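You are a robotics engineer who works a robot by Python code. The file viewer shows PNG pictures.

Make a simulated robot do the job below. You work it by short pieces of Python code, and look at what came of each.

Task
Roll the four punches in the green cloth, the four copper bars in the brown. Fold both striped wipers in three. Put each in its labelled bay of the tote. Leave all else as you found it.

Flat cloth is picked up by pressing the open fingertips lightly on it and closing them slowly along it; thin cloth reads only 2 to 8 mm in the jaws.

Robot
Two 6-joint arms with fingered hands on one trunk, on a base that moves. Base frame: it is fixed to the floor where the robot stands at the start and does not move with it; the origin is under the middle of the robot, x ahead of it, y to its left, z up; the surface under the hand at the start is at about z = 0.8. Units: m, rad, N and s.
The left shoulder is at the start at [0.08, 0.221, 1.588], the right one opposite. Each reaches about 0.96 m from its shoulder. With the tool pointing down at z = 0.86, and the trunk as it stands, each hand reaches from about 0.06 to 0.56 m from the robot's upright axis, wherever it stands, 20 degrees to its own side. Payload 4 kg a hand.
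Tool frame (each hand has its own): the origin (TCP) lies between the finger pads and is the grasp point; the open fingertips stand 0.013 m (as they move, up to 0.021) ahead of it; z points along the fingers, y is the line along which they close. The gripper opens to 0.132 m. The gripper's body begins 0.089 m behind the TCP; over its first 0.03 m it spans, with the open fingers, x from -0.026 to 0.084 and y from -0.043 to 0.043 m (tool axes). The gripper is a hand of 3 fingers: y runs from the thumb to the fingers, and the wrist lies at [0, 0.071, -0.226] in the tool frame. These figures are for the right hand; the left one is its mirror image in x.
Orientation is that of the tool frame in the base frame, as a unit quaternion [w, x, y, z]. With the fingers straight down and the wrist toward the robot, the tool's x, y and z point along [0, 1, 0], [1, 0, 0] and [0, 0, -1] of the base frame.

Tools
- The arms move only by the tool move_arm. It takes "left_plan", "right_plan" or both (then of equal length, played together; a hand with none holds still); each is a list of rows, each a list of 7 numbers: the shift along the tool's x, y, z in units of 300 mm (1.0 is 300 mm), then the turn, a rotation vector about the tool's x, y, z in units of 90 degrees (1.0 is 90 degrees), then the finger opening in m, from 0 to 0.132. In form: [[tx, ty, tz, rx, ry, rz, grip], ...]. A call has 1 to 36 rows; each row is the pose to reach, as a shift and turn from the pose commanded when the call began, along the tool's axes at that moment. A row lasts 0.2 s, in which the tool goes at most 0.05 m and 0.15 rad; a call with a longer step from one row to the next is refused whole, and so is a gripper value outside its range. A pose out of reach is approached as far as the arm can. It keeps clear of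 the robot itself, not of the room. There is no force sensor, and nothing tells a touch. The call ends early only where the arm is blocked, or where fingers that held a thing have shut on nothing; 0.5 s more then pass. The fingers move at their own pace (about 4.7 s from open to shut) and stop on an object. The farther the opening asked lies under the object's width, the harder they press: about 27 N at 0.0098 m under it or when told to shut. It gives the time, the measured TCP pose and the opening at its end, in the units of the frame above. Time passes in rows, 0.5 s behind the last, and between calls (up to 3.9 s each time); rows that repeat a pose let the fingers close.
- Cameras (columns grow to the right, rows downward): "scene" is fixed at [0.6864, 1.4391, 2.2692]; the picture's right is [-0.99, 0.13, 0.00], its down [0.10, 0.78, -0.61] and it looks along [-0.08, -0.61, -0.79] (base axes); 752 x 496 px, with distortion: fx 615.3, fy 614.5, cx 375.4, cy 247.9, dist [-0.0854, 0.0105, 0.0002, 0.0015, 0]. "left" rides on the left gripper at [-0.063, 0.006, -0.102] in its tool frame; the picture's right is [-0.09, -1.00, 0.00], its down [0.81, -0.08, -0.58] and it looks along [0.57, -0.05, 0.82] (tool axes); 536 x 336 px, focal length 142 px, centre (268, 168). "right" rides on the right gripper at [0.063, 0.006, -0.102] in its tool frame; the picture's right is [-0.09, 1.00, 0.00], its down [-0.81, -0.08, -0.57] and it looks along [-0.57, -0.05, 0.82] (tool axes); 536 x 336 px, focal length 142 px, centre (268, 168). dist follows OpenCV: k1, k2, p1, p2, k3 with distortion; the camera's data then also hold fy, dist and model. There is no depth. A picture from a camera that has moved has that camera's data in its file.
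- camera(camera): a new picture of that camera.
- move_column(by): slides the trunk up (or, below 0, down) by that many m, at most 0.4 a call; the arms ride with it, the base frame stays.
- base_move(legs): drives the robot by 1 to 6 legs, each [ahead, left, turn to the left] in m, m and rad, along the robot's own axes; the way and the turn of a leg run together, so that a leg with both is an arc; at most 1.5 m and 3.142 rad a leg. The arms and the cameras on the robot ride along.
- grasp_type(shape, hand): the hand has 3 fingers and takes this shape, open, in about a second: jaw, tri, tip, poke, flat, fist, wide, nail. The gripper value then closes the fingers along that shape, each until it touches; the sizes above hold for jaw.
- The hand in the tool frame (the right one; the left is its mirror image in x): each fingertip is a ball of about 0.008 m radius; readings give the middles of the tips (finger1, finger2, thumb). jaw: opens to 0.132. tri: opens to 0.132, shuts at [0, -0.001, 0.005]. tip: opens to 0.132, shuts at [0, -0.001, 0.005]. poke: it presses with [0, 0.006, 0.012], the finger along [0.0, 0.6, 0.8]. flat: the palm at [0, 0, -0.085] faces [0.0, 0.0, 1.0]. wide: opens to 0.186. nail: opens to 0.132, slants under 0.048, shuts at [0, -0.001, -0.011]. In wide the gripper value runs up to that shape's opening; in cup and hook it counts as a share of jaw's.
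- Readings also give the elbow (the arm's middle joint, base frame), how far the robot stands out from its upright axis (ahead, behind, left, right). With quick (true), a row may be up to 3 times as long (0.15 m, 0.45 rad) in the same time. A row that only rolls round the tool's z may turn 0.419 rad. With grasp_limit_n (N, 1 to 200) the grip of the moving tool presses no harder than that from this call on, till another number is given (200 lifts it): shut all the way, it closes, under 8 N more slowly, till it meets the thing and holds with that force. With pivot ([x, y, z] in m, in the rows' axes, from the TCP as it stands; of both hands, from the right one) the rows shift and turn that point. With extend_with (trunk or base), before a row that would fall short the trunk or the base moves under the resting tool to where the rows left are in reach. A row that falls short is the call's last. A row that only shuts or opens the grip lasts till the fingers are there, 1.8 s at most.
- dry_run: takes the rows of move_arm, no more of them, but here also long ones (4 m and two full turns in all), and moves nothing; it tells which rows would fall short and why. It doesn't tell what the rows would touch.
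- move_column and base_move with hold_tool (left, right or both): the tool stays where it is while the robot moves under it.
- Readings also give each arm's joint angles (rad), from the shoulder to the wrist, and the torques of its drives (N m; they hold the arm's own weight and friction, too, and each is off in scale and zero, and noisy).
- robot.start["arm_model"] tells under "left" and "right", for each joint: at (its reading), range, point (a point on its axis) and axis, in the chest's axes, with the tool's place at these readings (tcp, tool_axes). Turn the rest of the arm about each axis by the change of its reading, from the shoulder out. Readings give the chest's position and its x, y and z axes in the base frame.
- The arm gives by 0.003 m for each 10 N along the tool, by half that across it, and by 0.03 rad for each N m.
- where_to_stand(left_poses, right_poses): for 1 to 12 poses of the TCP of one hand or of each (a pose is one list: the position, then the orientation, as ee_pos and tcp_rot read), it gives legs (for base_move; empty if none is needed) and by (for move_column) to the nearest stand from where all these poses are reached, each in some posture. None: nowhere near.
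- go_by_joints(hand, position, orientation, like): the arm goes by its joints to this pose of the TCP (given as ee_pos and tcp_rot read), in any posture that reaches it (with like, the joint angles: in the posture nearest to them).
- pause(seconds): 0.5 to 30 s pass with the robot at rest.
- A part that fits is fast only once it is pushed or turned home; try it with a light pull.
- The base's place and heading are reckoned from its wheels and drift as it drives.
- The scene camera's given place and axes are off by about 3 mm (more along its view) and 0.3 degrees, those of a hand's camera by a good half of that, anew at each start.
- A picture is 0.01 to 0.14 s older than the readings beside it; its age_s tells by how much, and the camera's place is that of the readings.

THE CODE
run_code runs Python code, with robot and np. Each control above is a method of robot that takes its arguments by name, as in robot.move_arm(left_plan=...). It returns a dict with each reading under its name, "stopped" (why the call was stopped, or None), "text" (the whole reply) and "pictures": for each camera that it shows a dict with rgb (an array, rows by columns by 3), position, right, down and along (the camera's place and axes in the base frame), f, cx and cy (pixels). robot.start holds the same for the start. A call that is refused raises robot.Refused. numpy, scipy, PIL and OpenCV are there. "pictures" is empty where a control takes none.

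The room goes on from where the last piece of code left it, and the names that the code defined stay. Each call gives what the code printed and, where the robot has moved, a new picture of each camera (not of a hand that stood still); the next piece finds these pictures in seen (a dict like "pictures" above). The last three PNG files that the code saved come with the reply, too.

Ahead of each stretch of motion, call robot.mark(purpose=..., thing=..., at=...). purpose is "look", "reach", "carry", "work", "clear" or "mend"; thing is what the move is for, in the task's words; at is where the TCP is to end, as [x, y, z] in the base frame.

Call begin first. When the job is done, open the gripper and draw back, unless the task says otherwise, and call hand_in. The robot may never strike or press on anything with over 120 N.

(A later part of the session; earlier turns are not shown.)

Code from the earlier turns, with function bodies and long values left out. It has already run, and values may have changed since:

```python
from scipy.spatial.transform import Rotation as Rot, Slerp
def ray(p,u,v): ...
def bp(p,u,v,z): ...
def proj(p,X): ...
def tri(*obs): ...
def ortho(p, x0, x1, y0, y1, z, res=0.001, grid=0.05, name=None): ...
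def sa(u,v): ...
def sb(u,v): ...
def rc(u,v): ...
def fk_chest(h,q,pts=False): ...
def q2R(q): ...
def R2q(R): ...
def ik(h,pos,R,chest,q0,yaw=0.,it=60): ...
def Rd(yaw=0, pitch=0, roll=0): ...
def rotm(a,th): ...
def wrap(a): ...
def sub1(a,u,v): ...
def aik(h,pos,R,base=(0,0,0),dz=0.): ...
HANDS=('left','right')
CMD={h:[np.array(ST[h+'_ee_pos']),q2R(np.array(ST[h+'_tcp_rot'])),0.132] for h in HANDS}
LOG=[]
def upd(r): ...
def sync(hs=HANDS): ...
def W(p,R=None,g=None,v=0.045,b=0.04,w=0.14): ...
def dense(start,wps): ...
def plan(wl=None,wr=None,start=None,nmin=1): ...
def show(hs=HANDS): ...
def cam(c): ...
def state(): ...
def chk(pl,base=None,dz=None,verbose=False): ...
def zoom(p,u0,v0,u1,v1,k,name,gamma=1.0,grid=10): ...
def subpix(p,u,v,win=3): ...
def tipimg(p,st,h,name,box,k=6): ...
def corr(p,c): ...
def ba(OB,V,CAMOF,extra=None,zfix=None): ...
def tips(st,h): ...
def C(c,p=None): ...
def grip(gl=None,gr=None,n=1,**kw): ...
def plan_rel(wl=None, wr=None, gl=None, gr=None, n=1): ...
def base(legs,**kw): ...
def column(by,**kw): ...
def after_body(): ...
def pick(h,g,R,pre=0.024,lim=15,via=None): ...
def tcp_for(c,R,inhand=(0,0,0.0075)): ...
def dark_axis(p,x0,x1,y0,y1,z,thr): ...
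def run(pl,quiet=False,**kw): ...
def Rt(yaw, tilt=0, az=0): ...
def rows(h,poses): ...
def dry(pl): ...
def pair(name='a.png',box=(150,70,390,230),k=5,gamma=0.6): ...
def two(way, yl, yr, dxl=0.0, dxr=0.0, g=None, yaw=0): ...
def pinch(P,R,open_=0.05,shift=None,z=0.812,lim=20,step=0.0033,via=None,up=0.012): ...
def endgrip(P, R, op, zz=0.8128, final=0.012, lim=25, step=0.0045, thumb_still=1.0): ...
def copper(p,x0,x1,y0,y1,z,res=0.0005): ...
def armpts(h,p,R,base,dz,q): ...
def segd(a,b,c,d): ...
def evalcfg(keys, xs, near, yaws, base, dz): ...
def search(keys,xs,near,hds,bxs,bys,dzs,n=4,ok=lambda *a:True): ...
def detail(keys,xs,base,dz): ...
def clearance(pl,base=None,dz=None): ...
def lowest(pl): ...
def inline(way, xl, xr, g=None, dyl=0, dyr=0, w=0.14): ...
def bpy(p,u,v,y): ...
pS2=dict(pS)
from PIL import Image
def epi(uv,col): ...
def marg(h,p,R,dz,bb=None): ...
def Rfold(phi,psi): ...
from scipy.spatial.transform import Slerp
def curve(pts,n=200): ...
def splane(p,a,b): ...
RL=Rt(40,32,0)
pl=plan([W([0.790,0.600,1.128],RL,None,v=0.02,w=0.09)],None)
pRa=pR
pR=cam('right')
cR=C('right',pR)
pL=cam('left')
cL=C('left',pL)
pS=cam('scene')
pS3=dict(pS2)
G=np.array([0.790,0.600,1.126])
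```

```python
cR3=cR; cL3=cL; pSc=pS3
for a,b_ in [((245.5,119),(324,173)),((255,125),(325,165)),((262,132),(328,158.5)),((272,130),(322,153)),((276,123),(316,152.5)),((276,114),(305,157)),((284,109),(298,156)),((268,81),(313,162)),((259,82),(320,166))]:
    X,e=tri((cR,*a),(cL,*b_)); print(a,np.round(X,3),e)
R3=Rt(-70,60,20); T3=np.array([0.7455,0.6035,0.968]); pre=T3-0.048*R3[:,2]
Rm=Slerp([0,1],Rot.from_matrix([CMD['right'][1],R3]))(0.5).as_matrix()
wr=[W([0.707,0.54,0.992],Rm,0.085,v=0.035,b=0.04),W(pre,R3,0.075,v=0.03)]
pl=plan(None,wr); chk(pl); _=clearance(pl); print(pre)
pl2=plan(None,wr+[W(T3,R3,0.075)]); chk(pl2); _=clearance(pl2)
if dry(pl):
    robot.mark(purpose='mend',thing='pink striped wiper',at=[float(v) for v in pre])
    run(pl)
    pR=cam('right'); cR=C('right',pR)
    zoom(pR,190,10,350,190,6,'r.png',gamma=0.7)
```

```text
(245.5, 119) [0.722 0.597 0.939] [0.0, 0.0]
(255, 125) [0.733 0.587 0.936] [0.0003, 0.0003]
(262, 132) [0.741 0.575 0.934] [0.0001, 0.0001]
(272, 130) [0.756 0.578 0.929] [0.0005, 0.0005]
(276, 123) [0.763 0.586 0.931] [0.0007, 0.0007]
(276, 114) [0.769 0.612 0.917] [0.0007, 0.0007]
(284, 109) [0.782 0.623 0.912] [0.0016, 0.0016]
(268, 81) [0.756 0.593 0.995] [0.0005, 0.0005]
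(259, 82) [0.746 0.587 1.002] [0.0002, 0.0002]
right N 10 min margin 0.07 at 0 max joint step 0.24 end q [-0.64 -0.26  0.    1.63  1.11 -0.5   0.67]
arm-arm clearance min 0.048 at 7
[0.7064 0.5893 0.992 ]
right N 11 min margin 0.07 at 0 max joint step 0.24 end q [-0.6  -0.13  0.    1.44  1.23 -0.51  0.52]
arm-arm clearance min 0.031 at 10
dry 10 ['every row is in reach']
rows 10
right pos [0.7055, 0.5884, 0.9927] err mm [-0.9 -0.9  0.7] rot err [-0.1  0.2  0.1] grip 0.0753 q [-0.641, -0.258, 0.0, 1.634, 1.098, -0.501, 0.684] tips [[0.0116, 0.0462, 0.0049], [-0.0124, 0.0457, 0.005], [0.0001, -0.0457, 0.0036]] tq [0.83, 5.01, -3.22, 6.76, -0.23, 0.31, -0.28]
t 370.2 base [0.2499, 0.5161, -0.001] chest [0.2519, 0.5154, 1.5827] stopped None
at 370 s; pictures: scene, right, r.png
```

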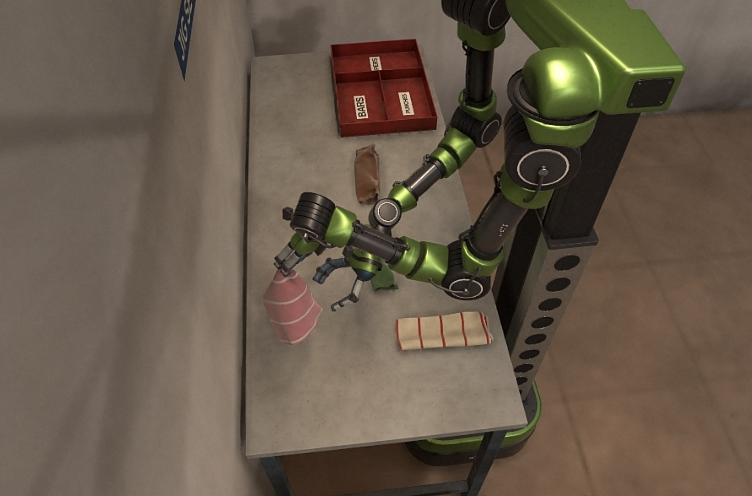

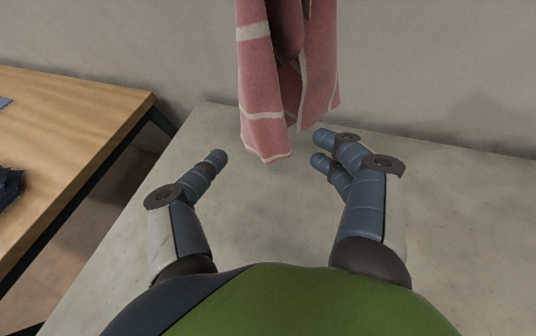

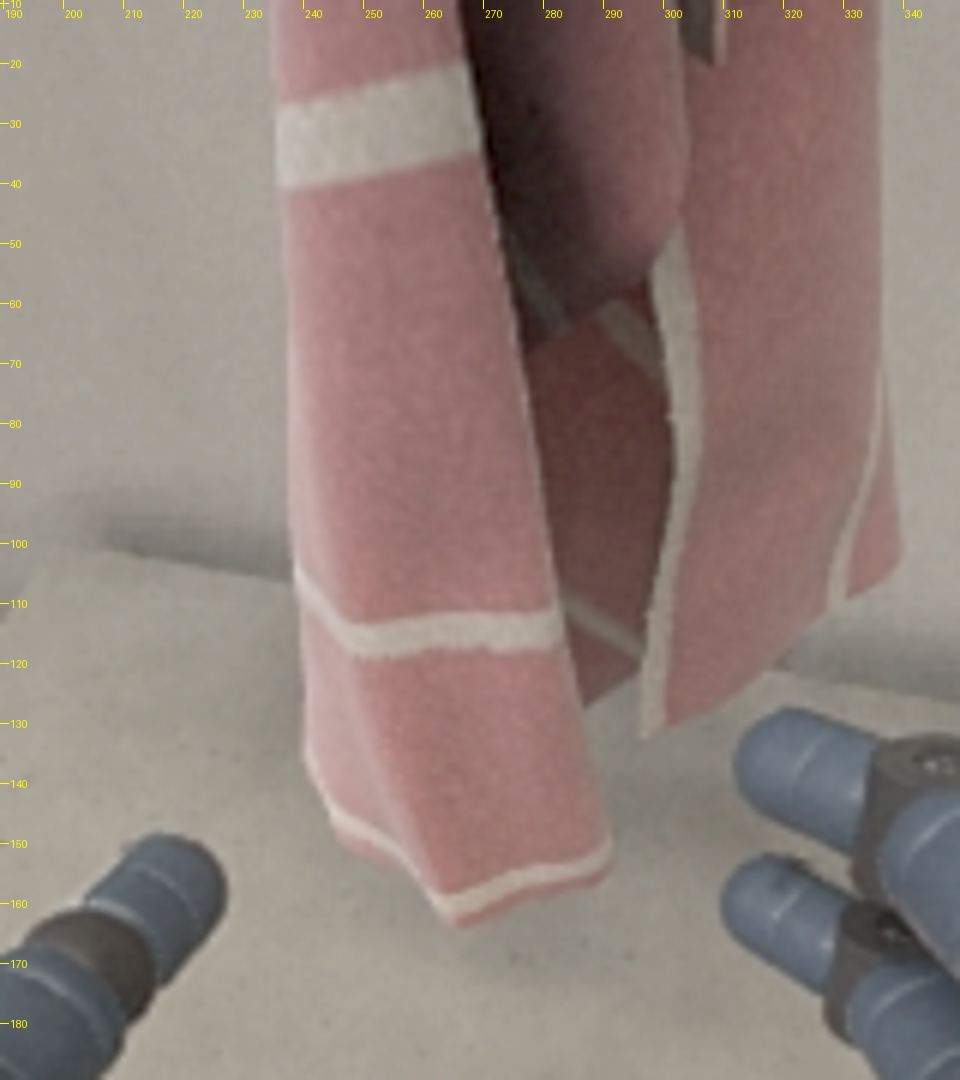

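```python
pL=cam('left'); cL=C('left',pL); pS=cam('scene'); pS3=dict(pS2); pS3['rgb']=pS['rgb']
print('F',tri((cR,265,164),(cR3,245.5,119.5)),tri((cR,265,164),(pS3,322.5,307.5)))
print('s2 ridge',tri((cR,248,116),(cR3,250,68)),' s2 right',tri((cR,282,114),(cR3,261,82)),'edge right',tri((cR,290,155),(cR3,264,132)))
for uv in [(257,154),(246,149),(240,137)]:
    c=curve([(322,308),(319,313),(316.5,318),(315.5,324),(311,330),(306,335)])
    res=[tri((cR,*uv),(pS3,*q)) for q in c]; e=np.array([r[1][0] for r in res]); i=e.argmin(); print(uv,np.round(res[i][0],3),e[i],c[i].round(1))
for uv in [(246,115),(239,105)]:
    c=curve([(311,292),(312,297),(313.8,302),(311,307),(306,314),(300,319)])
    res=[tri((cR,*uv),(pS3,*q)) for q in c]; e=np.array([r[1][0] for r in res]); i=e.argmin(); print(uv,np.round(res[i][0],3),e[i],c[i].round(1))
for s,X in [(52,(0.7615,0.5925,0.963)),(65,(0.7525,0.5835,0.963)),(77,(0.7425,0.58,0.966)),(97,(0.736,0.5975,0.966)),(115,(0.7315,0.612,0.966)),(140,(0.743,0.632,0.96))]:
    print(s,proj(cR,X).round(1),(R3.T@(np.array(X)-T3)*1000).round(0))
```

```text
F (array([0.7225, 0.6023, 0.9336]), [0.0018, 0.0018]) (array([0.7208, 0.6013, 0.9421]), [0.0006, 0.0006])
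s2 ridge (array([0.7417, 0.6198, 0.9936]), [0.0021, 0.0021])  s2 right (array([0.7478, 0.5879, 1.0001]), [0.0, 0.0]) edge right (array([0.7439, 0.5751, 0.9346]), [0.0009, 0.0009])
(257, 154) [0.73  0.616 0.943] 0.0 [319.3 312.6]
(246, 149) [0.743 0.639 0.926] 0.0004 [315.3 324.5]
(240, 137) [0.762 0.658 0.924] 0.0 [308.6 332.1]
(246, 115) [0.741 0.622 0.998] 0.0 [313.5 303.2]
(239, 105) [0.739 0.625 1.011] 0.0 [313.8 301.5]
52 [281.1 128.3] [ 1. 16. 12.]
65 [286.5 135.8] [-4. 21.  2.]
77 [287.4 141.9] [-7. 21. -8.]
97 [270.6 143.4] [-7.  2. -9.]
115 [257.2 143.9] [ -7. -13.  -8.]
140 [245.7 135.5] [ -3. -28.  10.]
at 370 s; pictures: none, as the robot has not moved
```

```python
T4=T3+0.004*R3[:,2]-0.003*R3[:,1]
pl=plan(None,[W(T4,R3,0.064,v=0.018)])
pl['right']+= [[T4,R3,0.03],[T4,R3,0.0]]
assert dry(pl)
robot.mark(purpose='mend',thing='pink striped wiper',at=[float(v) for v in T4])
run(pl,grasp_limit_n=12)
pR=cam('right'); cR=C('right',pR)
zoom(pR,190,50,350,230,6,'r.png',gamma=0.7)
```

```text
dry 6 ['every row is in reach']
rows 6
right pos [0.7465, 0.6073, 0.9669] err mm [-1.2 -0.2  0.9] rot err [-0.1  0.2  0.1] grip 0.0153 q [-0.611, -0.122, 0.0, 1.431, 1.222, -0.503, 0.538] tips [[0.0121, 0.0084, 0.0022], [-0.0124, 0.0096, 0.0019], [0.0001, -0.0069, 0.0002]] tq [1.49, 6.81, -2.86, 6.9, -0.14, 0.12, -0.3]
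t 372.9 base [0.2499, 0.5162, -0.001] chest [0.2523, 0.5157, 1.5827] stopped None
at 373 s; pictures: scene, right, r.png
```

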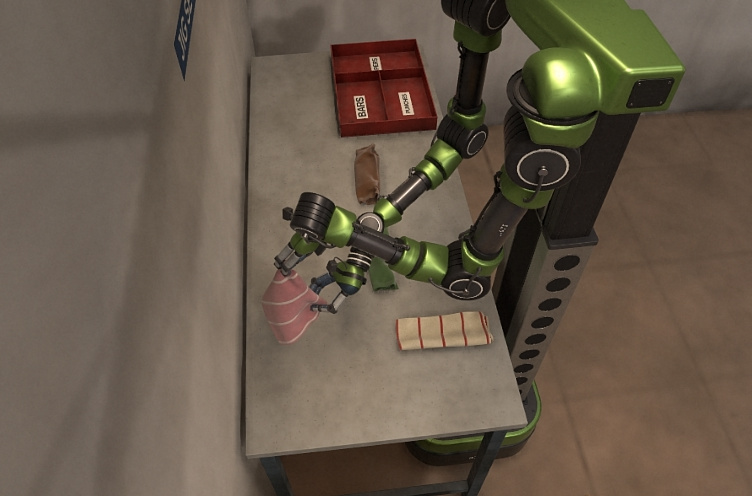

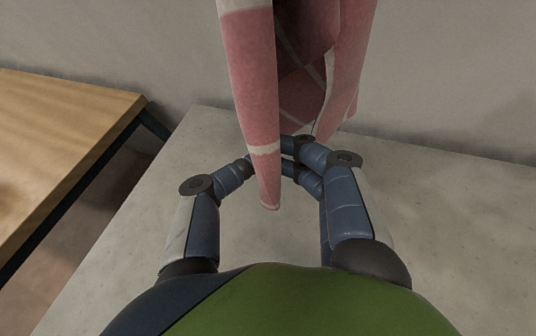

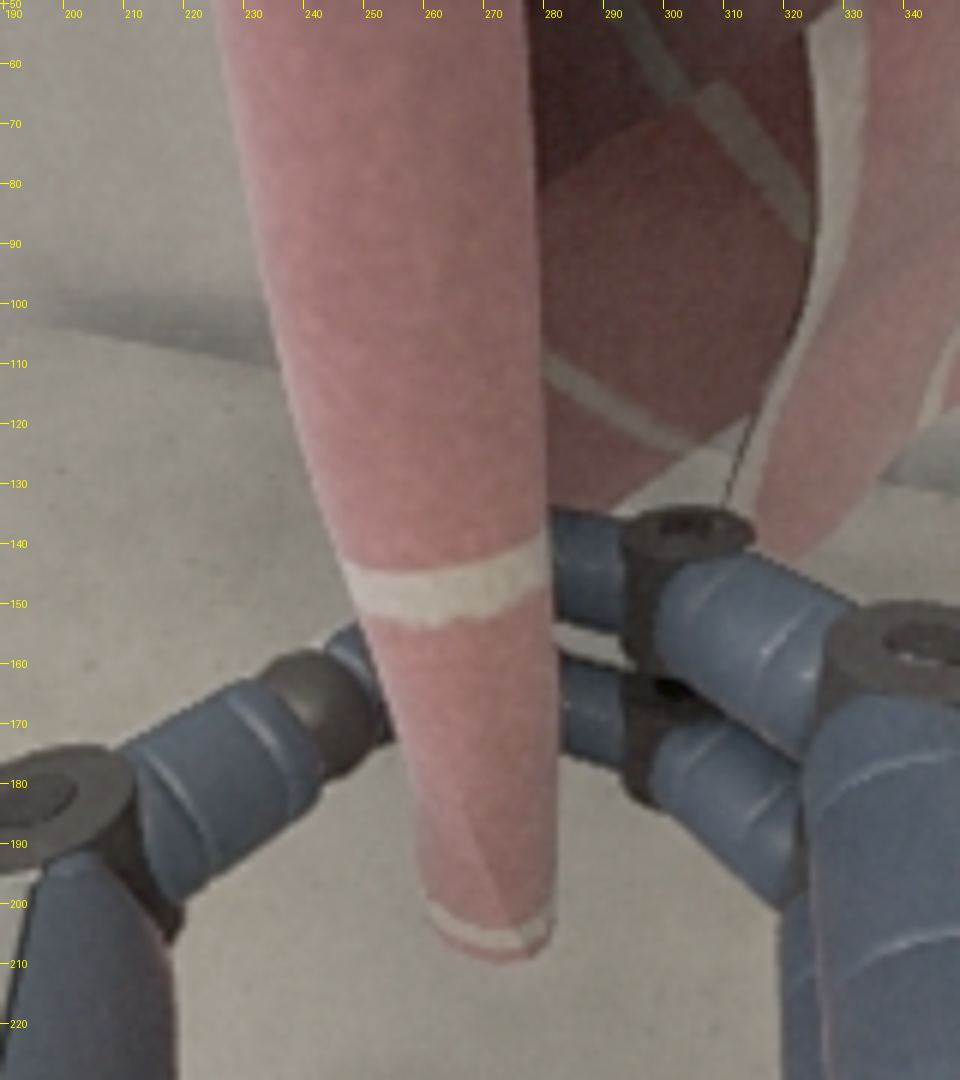

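```python
r=robot.camera(camera='right'); print({k:v for k,v in r.items() if 'grip' in k or 'open' in k})
wl=[W([0.786,0.604,1.126],Rt(65,16,0),None,v=0.02,w=0.09),W([0.784,0.605,1.125],Rt(90,0),None,v=0.02,w=0.09)]
wr=[W([0.69,0.607,0.995],Rt(-77,42,13),None,v=0.02,b=0.03,w=0.1),W([0.635,0.606,1.045],Rt(-84,20,6),None,v=0.02,b=0.03,w=0.1),W([0.606,0.605,1.112],Rt(-90,0),None,v=0.02,w=0.1)]
pl=plan(wl,wr); chk(pl); c=clearance(pl); print(np.round(c,3))
print([round(float(np.linalg.norm(a[0]-b_[0])),3) for a,b_ in zip(pl['left'],pl['right'])])
ok=dry(pl)
```

```text
{}
left N 13 min margin 0.05 at 1 max joint step 0.08 end q [-0.14  0.26  0.    1.77  0.72 -1.84  1.98]
right N 13 min margin 0.44 at 12 max joint step 0.31 end q [-0.71  0.02  0.    2.05  0.51 -1.56  2.41]
arm-arm clearance min 0.028 at 12
[0.032 0.034 0.039 0.045 0.049 0.053 0.053 0.05  0.048 0.045 0.042 0.034 0.028]
[0.166, 0.163, 0.162, 0.162, 0.162, 0.163, 0.164, 0.167, 0.169, 0.17, 0.172, 0.176, 0.178]
dry 13 ['every row is in reach']
at 377 s; pictures: scene, right
```

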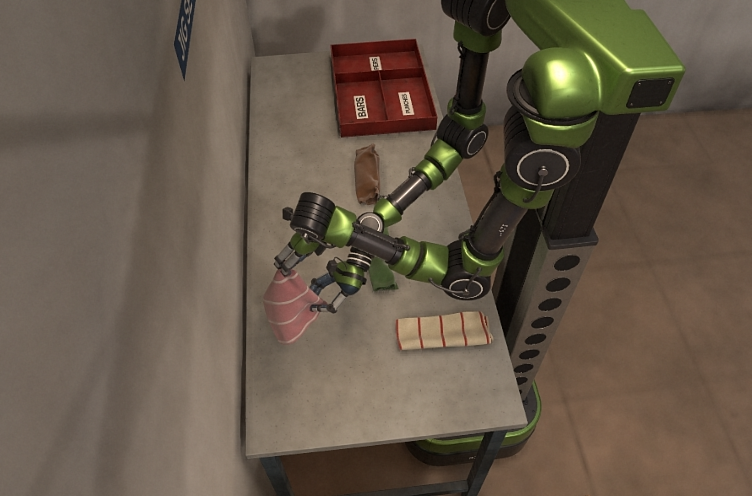

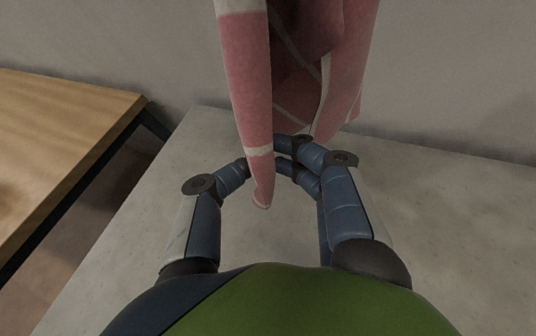

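```python
wl=[W([0.786,0.600,1.126],Rt(65,16,0),None,v=0.02,w=0.09),W([0.784,0.59,1.125],Rt(90,0),None,v=0.02,w=0.09)]
wr=[W([0.69,0.604,0.995],Rt(-77,42,13),None,v=0.02,b=0.03,w=0.1),W([0.635,0.598,1.045],Rt(-84,20,6),None,v=0.02,b=0.03,w=0.1),W([0.606,0.59,1.112],Rt(-90,0),None,v=0.02,w=0.1)]
pl=plan(wl,wr); c=clearance(pl)
robot.mark(purpose='work',thing='pink striped wiper',at=[0.606,0.59,1.112])
run(pl)
pS=cam('scene'); pS3=dict(pS2); pS3['rgb']=pS['rgb']
zoom(pS,255,230,405,370,7,'s.png',gamma=0.8)
pair('a.png',box=(170,20,370,230),k=4,gamma=0.7)
```

```text
arm-arm clearance min 0.032 at 0
rows 13
left pos [0.7835, 0.5897, 1.1255] err mm [-0.5 -0.3  0.5] rot err [-0.2 -0.  -0.1] grip 0.0075 q [-0.164, 0.265, 0.0, 1.775, 0.717, -1.824, 2.0] tips [[-0.0122, 0.0067, 0.0023], [0.012, 0.0069, 0.0034], [-0.0004, -0.0052, 0.0]] tq [0.64, 13.81, -0.6, 5.54, 0.33, 0.59, -0.08]
right pos [0.6059, 0.5894, 1.113] err mm [-0.1 -0.6  1. ] rot err [-0.2 -0.2  0.3] grip 0.0075 q [-0.689, -0.005, 0.0, 2.08, 0.517, -1.587, 2.389] tips [[0.012, 0.0074, 0.0041], [-0.0123, 0.009, 0.0045], [-0.0001, -0.0068, 0.0014]] tq [0.83, 8.45, -3.08, 6.56, 0.14, -0.07, 0.06]
t 380.2 base [0.2499, 0.5162, -0.001] chest [0.2528, 0.5158, 1.5827] stopped None
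at 381 s; pictures: scene, right, left, s.png, a.png
```

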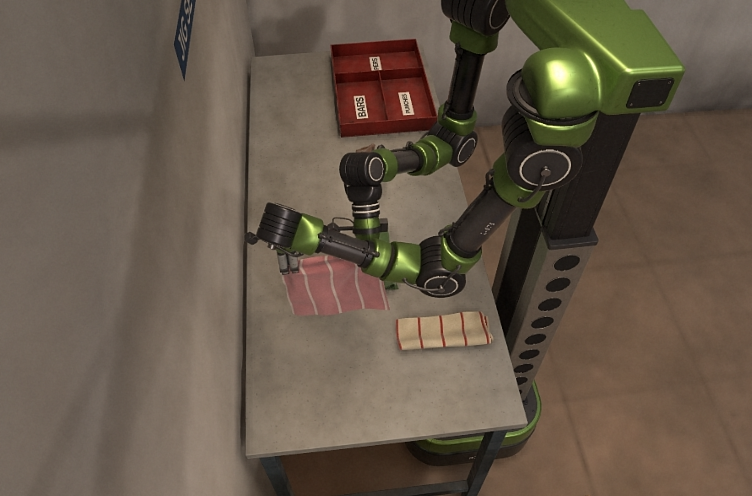

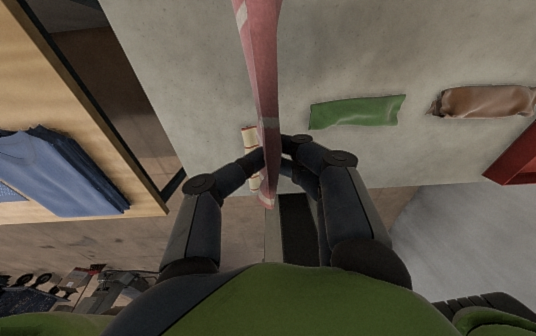

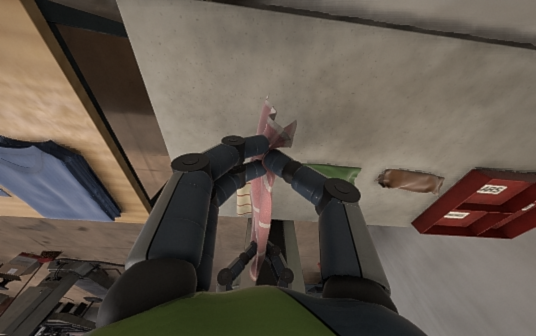

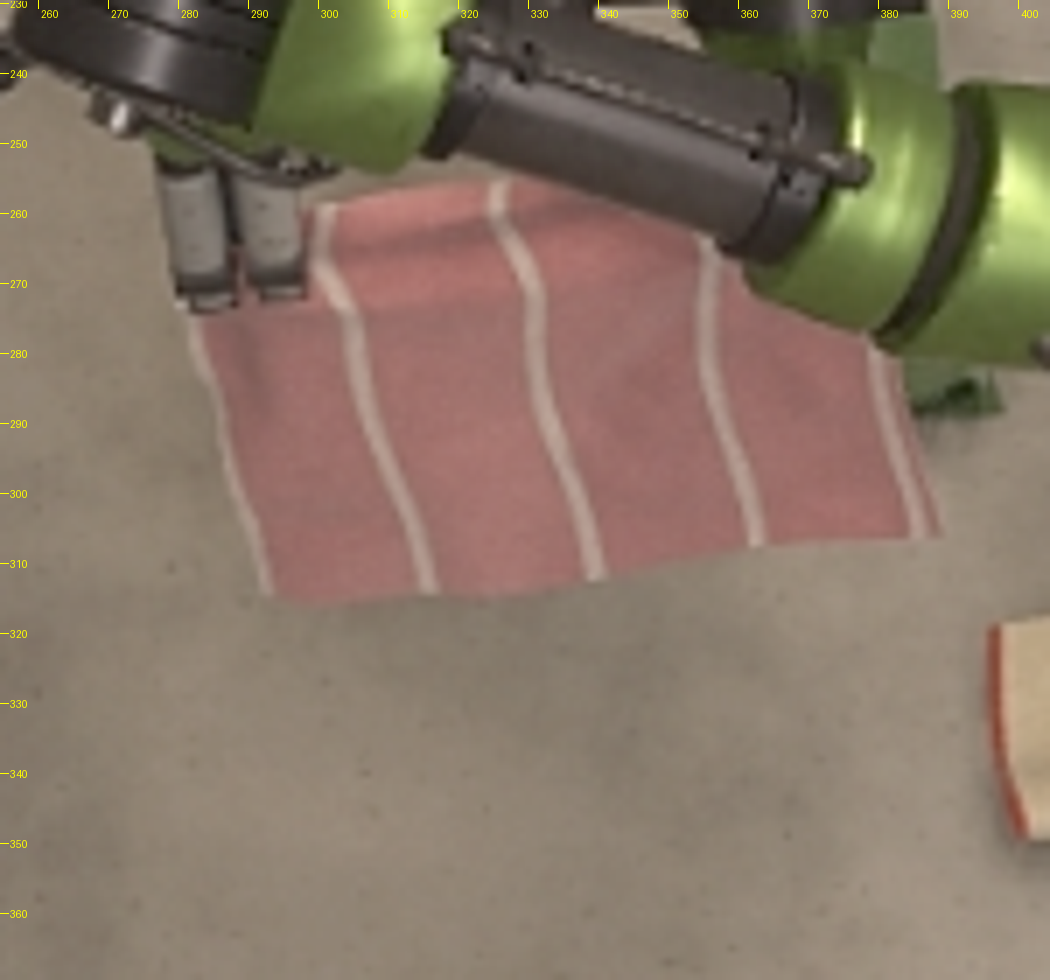

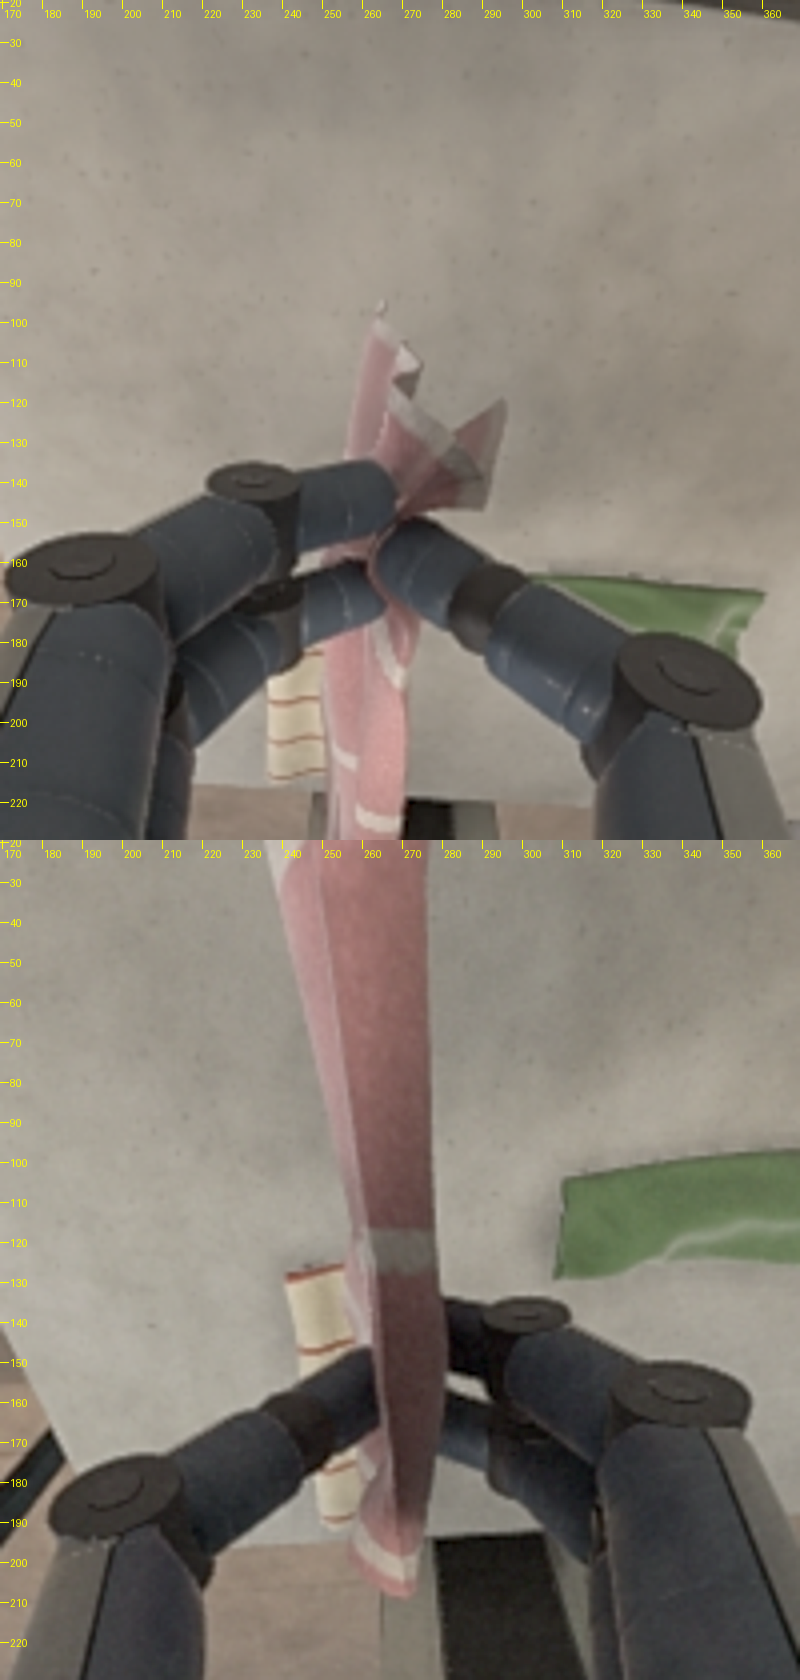

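```python
pL=cam('left'); cL=C('left',pL); pR=cam('right'); cR=C('right',pR); pS=cam('scene'); pS3=dict(pS2); pS3['rgb']=pS['rgb']
zoom(pS,270,240,400,330,9,'s.png',gamma=0.8)
zoom(pL,240,80,310,160,10,'l.png',gamma=0.7,grid=5)
print('A far',tri((pS3,293,315),(cL,264.5,95)))
for uv in [(293,315),(316,314.5),(340,312),(362.5,307.5),(389,306),(301,258.5),(326,255.5)]:
    print(uv,[np.round(bpy(pS3,*uv,y),3).tolist() for y in (0.585,0.595,0.605)])
for z in (1.02,1.03,1.04,1.05): print('C far',np.round(bp(cL,295,119,z),3))
i=[n for n,l in enumerate(LOG)][-1]; print(type(LOG[-1]))
```

```text
A far (array([0.7994, 0.5968, 0.914 ]), [0.0003, 0.0003])
(293, 315) [[0.801, 0.585, 0.895], [0.799, 0.595, 0.911], [0.798, 0.605, 0.927]]
(316, 314.5) [[0.741, 0.585, 0.886], [0.741, 0.595, 0.902], [0.74, 0.605, 0.918]]
(340, 312) [[0.678, 0.585, 0.886], [0.678, 0.595, 0.902], [0.678, 0.605, 0.918]]
(362.5, 307.5) [[0.618, 0.585, 0.897], [0.619, 0.595, 0.913], [0.62, 0.605, 0.929]]
(389, 306) [[0.548, 0.585, 0.89], [0.55, 0.595, 0.907], [0.551, 0.605, 0.923]]
(301, 258.5) [[0.756, 0.585, 1.135], [0.756, 0.595, 1.148], [0.755, 0.605, 1.161]]
(326, 255.5) [[0.699, 0.585, 1.137], [0.699, 0.595, 1.15], [0.698, 0.605, 1.163]]
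C far [0.788 0.55  1.02 ]
C far [0.791 0.553 1.03 ]
C far [0.794 0.555 1.04 ]
C far [0.796 0.557 1.05 ]
<class 'dict'>
at 384 s; pictures: s.png, l.png
```

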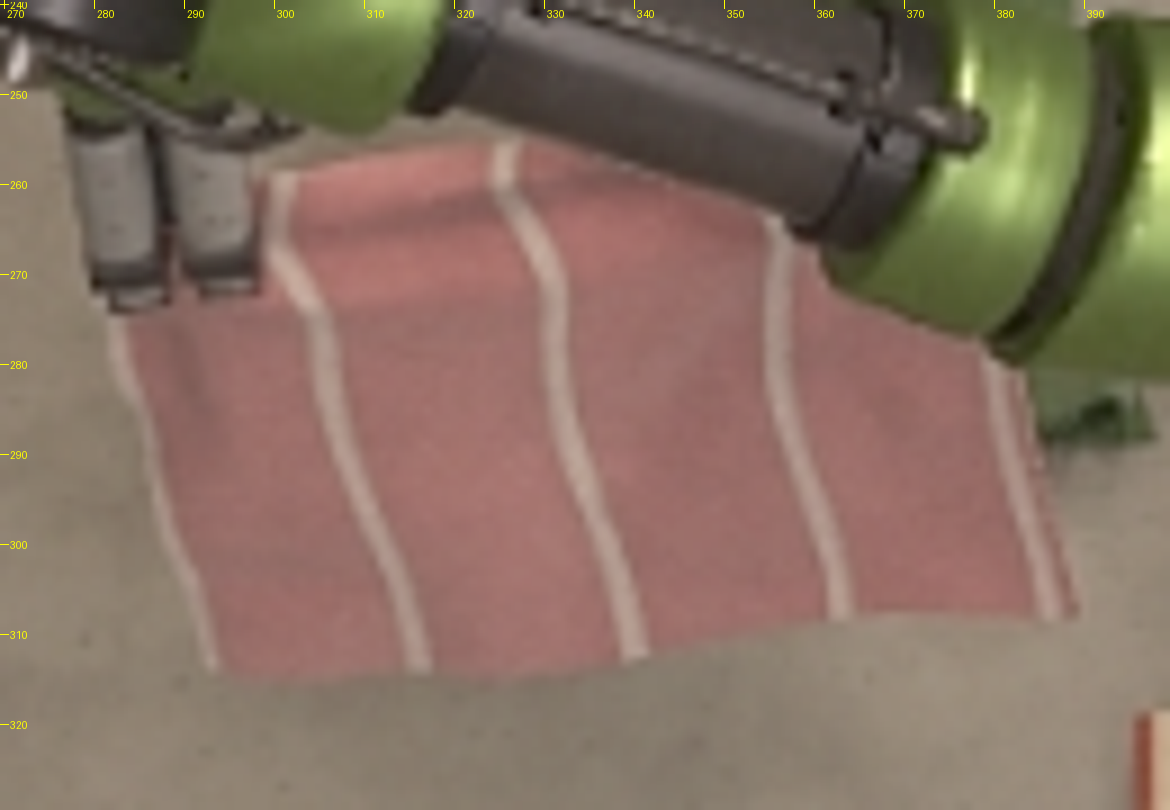

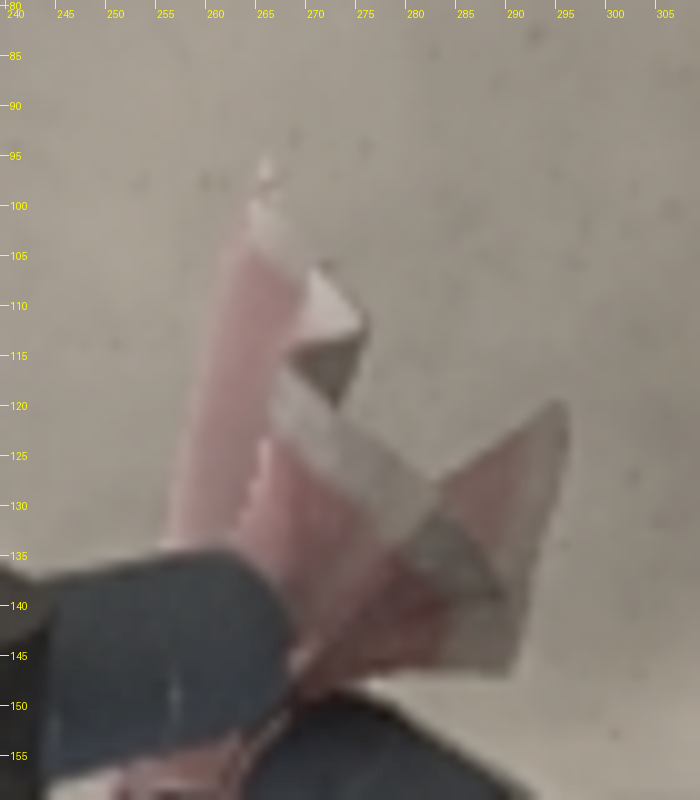

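```python
def inl2(way,xl,xr,dd=0.012,g=None,w=0.14,dxr=0):
    # like inline; the right hand holds a deeper loop, so it leads by dd along the fingers (never below 0.8245 when tilted)
    wl=[];wr=[]
    for q in way:
        y,z,t,v=q[:4]; dx=q[4] if len(q)>4 else 0
        wl.append(W([xl+dx,y,z],Rt(90,t,90),g,v=v,b=0.02,w=w))
        zr=max(z-dd*np.cos(np.radians(t)),min(z,0.8245)); yr=y+np.sqrt(max(dd**2-(z-zr)**2,0))
        wr.append(W([xr+dx,yr,zr],Rt(-90,t,90),g,v=v,b=0.02,w=w))
    return wl,wr
st={h:[CMD[h][0]-[0,0,0.065],CMD[h][1],CMD[h][2]] for h in HANDS}
wl,wr=inl2([(0.585,1.022,0,0.025),(0.703,0.91,0,0.022)],0.784,0.606)
wr[-1]['R']=Rt(-90,8,90)
pl=plan(wl,wr,start=st); chk(pl,dz=-0.07); print(np.round(clearance(pl,dz=-0.07),3))
st2={h:pl[h][-1] for h in HANDS}
wl,wr=inl2([(0.682,0.903,8,0.02),(0.627,0.846,28,0.02),(0.606,0.826,38,0.015),(0.598,0.8245,38,0.01)],0.784,0.606)
pl2=plan(wl,wr,start=st2); chk(pl2,dz=-0.07); print(np.round(clearance(pl2,dz=-0.07),3)); lowest(pl2)
```

```text
left N 10 min margin 0.22 at 0 max joint step 0.05 end q [ 0.08  0.2   0.    1.42  0.7  -1.66  1.54]
right N 10 min margin 0.46 at 0 max joint step 0.07 end q [-0.84  0.08  0.    1.5   0.64 -0.99  2.22]
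arm-arm clearance min 0.040 at 0
[0.04  0.043 0.043 0.044 0.044 0.044 0.045 0.045 0.046 0.046]
left N 10 min margin 0.37 at 0 max joint step 0.13 end q [-0.46  0.44  0.    0.79  0.03 -1.22  2.02]
right N 10 min margin 0.81 at 0 max joint step 0.17 end q [-0.41 -0.08  0.    1.21  1.55 -1.11  1.17]
arm-arm clearance min 0.042 at 9
[0.046 0.045 0.045 0.045 0.044 0.044 0.043 0.043 0.042 0.042]
left [0.894 0.877 0.85  0.825 0.808]
right [0.88  0.86  0.835 0.816 0.807]
at 384 s; pictures: none, as the robot has not moved
```

```python
robot.mark(purpose='work',thing='pink striped wiper',at=[0.606,0.703,0.90])
column(-0.065)
wl,wr=inl2([(0.585,1.022,0,0.025),(0.703,0.91,0,0.022)],0.784,0.606)
wr[-1]['R']=Rt(-90,8,90)
pl=plan(wl,wr)
run(pl)
pS=cam('scene'); pS3=dict(pS2); pS3['rgb']=pS['rgb']
pL=cam('left'); cL=C('left',pL); pR=cam('right'); cR=C('right',pR)
ims=[ortho(c,0.50,0.86,0.52,0.80,0.801,res=0.0005,grid=0.02) for c in (cL,cR)]
M=Image.new('RGB',(ims[0].width*2,ims[0].height)); M.paste(ims[0],(0,0)); M.paste(ims[1],(ims[0].width,0)); M.save('o.png')
zoom(pS,270,280,420,400,7,'s.png',gamma=0.8)
```

```text
stopped None
left pos [0.7838, 0.59, 1.0608] err mm [0. 0. 0.] rot err [0. 0. 0.] grip 0.0075 q [-0.164, 0.267, 0.0, 1.775, 0.719, -1.826, 1.998] tips [[-0.0122, 0.0067, 0.0023], [0.012, 0.0069, 0.0034], [-0.0004, -0.0052, 0.0]] tq [0.48, 13.51, -0.89, 6.23, 0.22, 0.63, -0.13]
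right pos [0.6056, 0.5894, 1.0486] err mm [0. 0. 0.] rot err [0. 0. 0.] grip 0.0075 q [-0.689, -0.005, 0.0, 2.084, 0.517, -1.588, 2.391] tips [[0.012, 0.0074, 0.0041], [-0.0123, 0.009, 0.0045], [-0.0001, -0.0068, 0.0014]] tq [0.72, 7.86, -3.13, 6.12, 0.19, 0.07, -0.02]
t 385.1 base [0.25, 0.5162, -0.001] chest [0.2527, 0.5159, 1.5172] stopped None
rows 10
left pos [0.7836, 0.7038, 0.9107] err mm [-0.4  0.8  0.7] rot err [ 0.1 -0.  -0.1] grip 0.0075 q [0.082, 0.194, 0.0, 1.433, 0.696, -1.665, 1.541] tips [[-0.0122, 0.0067, 0.0023], [0.012, 0.0069, 0.0034], [-0.0004, -0.0052, 0.0]] tq [0.04, 12.8, -0.52, 6.86, 0.38, 0.4, -0.01]
right pos [0.6052, 0.7035, 0.8979] err mm [-0.8  0.5 -0.1] rot err [-0.1  0.2  0.1] grip 0.0075 q [-0.841, 0.086, 0.0, 1.497, 0.634, -0.997, 2.22] tips [[0.012, 0.0074, 0.0041], [-0.0123, 0.009, 0.0045], [-0.0001, -0.0068, 0.0014]] tq [0.35, 9.83, -3.17, 6.65, 0.29, 0.0, 0.05]
t 387.7 base [0.2499, 0.5162, -0.001] chest [0.2526, 0.5167, 1.5171] stopped None
at 388 s; pictures: scene, right, left, o.png, s.png
```

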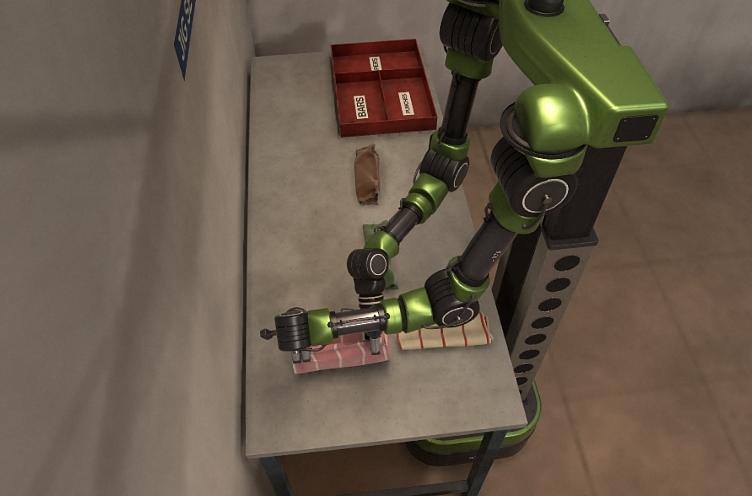

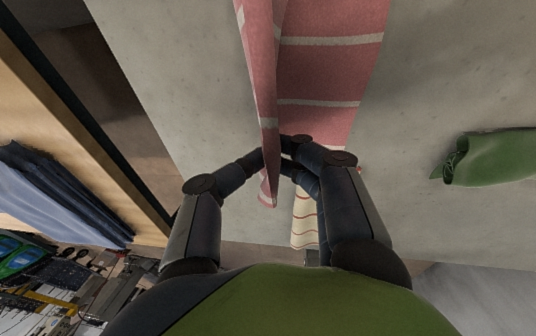

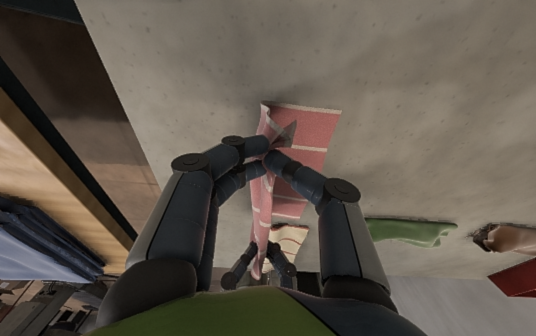

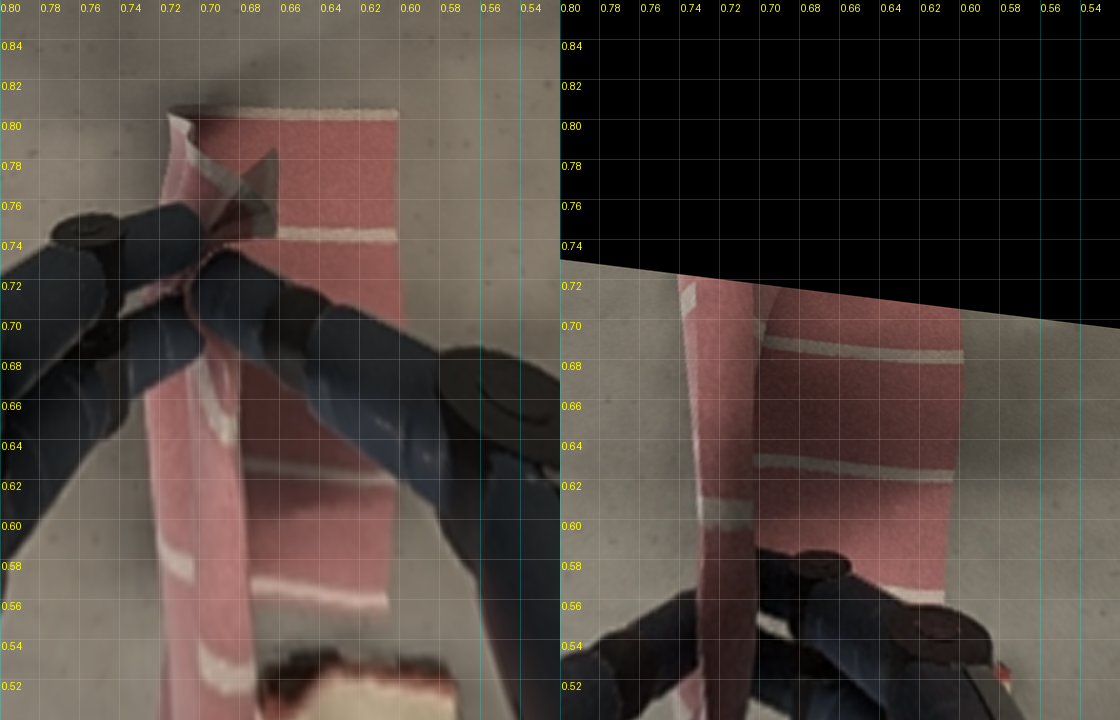

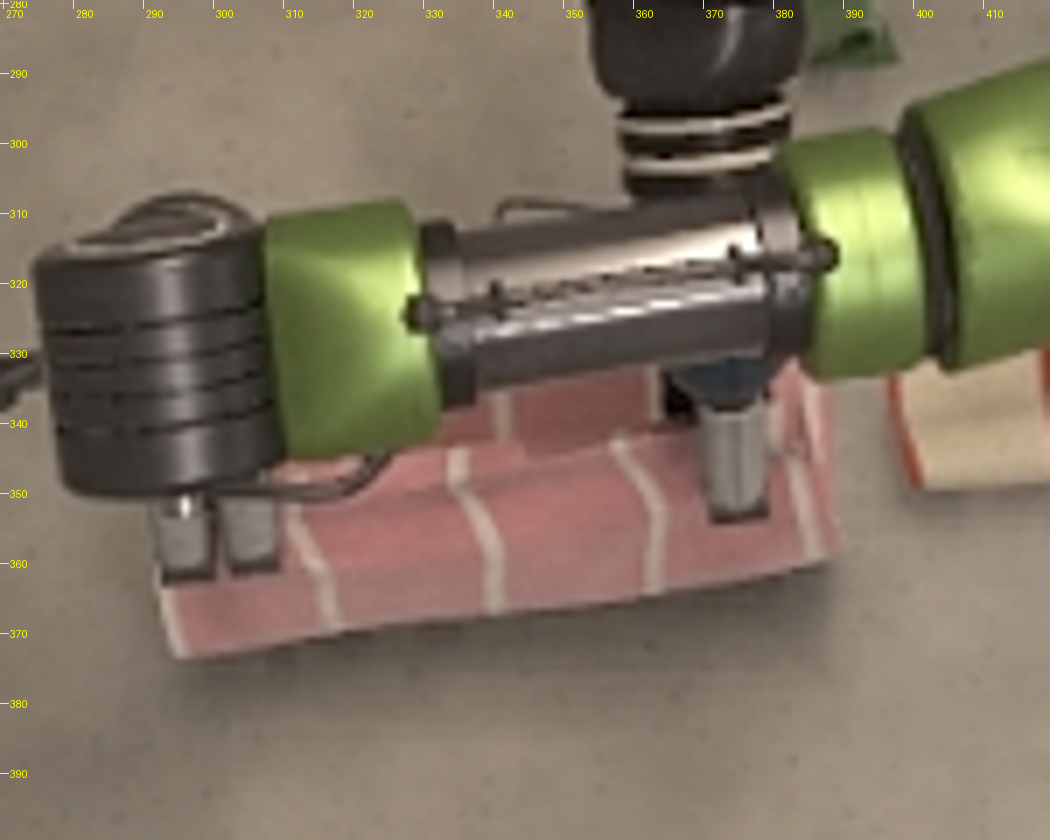

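```python
wl,wr=inl2([(0.690,0.903,9,0.02),(0.631,0.846,28,0.02,-0.003),(0.607,0.826,38,0.015,-0.005),(0.598,0.8245,38,0.01,-0.005)],0.784,0.606,dd=0.009)
pl=plan(wl,wr); chk(pl); _=clearance(pl); lowest(pl)
assert dry(pl)
robot.mark(purpose='work',thing='pink striped wiper',at=[0.779,0.598,0.8245])
run(pl)
pS=cam('scene'); pS3=dict(pS2); pS3['rgb']=pS['rgb']
ortho(pS3,0.48,0.86,0.52,0.78,0.81,res=0.0005,grid=0.02,name='o.png')
pair('a.png',box=(150,50,390,250),k=4,gamma=0.7)
```

```text
left N 10 min margin 0.37 at 0 max joint step 0.12 end q [-0.46  0.42  0.    0.83  0.03 -1.23  2.02]
right N 10 min margin 0.83 at 0 max joint step 0.15 end q [-0.41 -0.1   0.    1.22  1.55 -1.12  1.17]
arm-arm clearance min 0.042 at 9
left [0.894 0.878 0.85  0.826 0.808]
right [0.88  0.858 0.835 0.816 0.807]
dry 10 ['every row is in reach']
rows 10
left pos [0.7786, 0.5984, 0.8245] err mm [-0.4  0.4  0. ] rot err [0.2 0.2 0.4] grip 0.0075 q [-0.459, 0.419, 0.0, 0.833, 0.03, -1.239, 2.026] tips [[-0.0122, 0.0067, 0.0023], [0.012, 0.0069, 0.0034], [-0.0004, -0.0052, 0.0]] tq [0.38, 16.68, -0.35, 6.12, -0.43, 0.46, -0.1]
right pos [0.5995, 0.6069, 0.824] err mm [-1.5 -0.1 -0.5] rot err [ 0.2  0.2 -0.2] grip 0.0069 q [-0.414, -0.099, 0.0, 1.223, 1.555, -1.11, 1.173] tips [[0.012, 0.0074, 0.0041], [-0.0123, 0.0083, 0.004], [0.0002, -0.0057, 0.0017]] tq [0.2, 4.77, -3.04, 4.94, 0.21, -0.93, 0.1]
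t 390.9 base [0.2499, 0.5162, -0.001] chest [0.2524, 0.515, 1.5171] stopped None
at 391 s; pictures: scene, right, left, o.png, a.png
```

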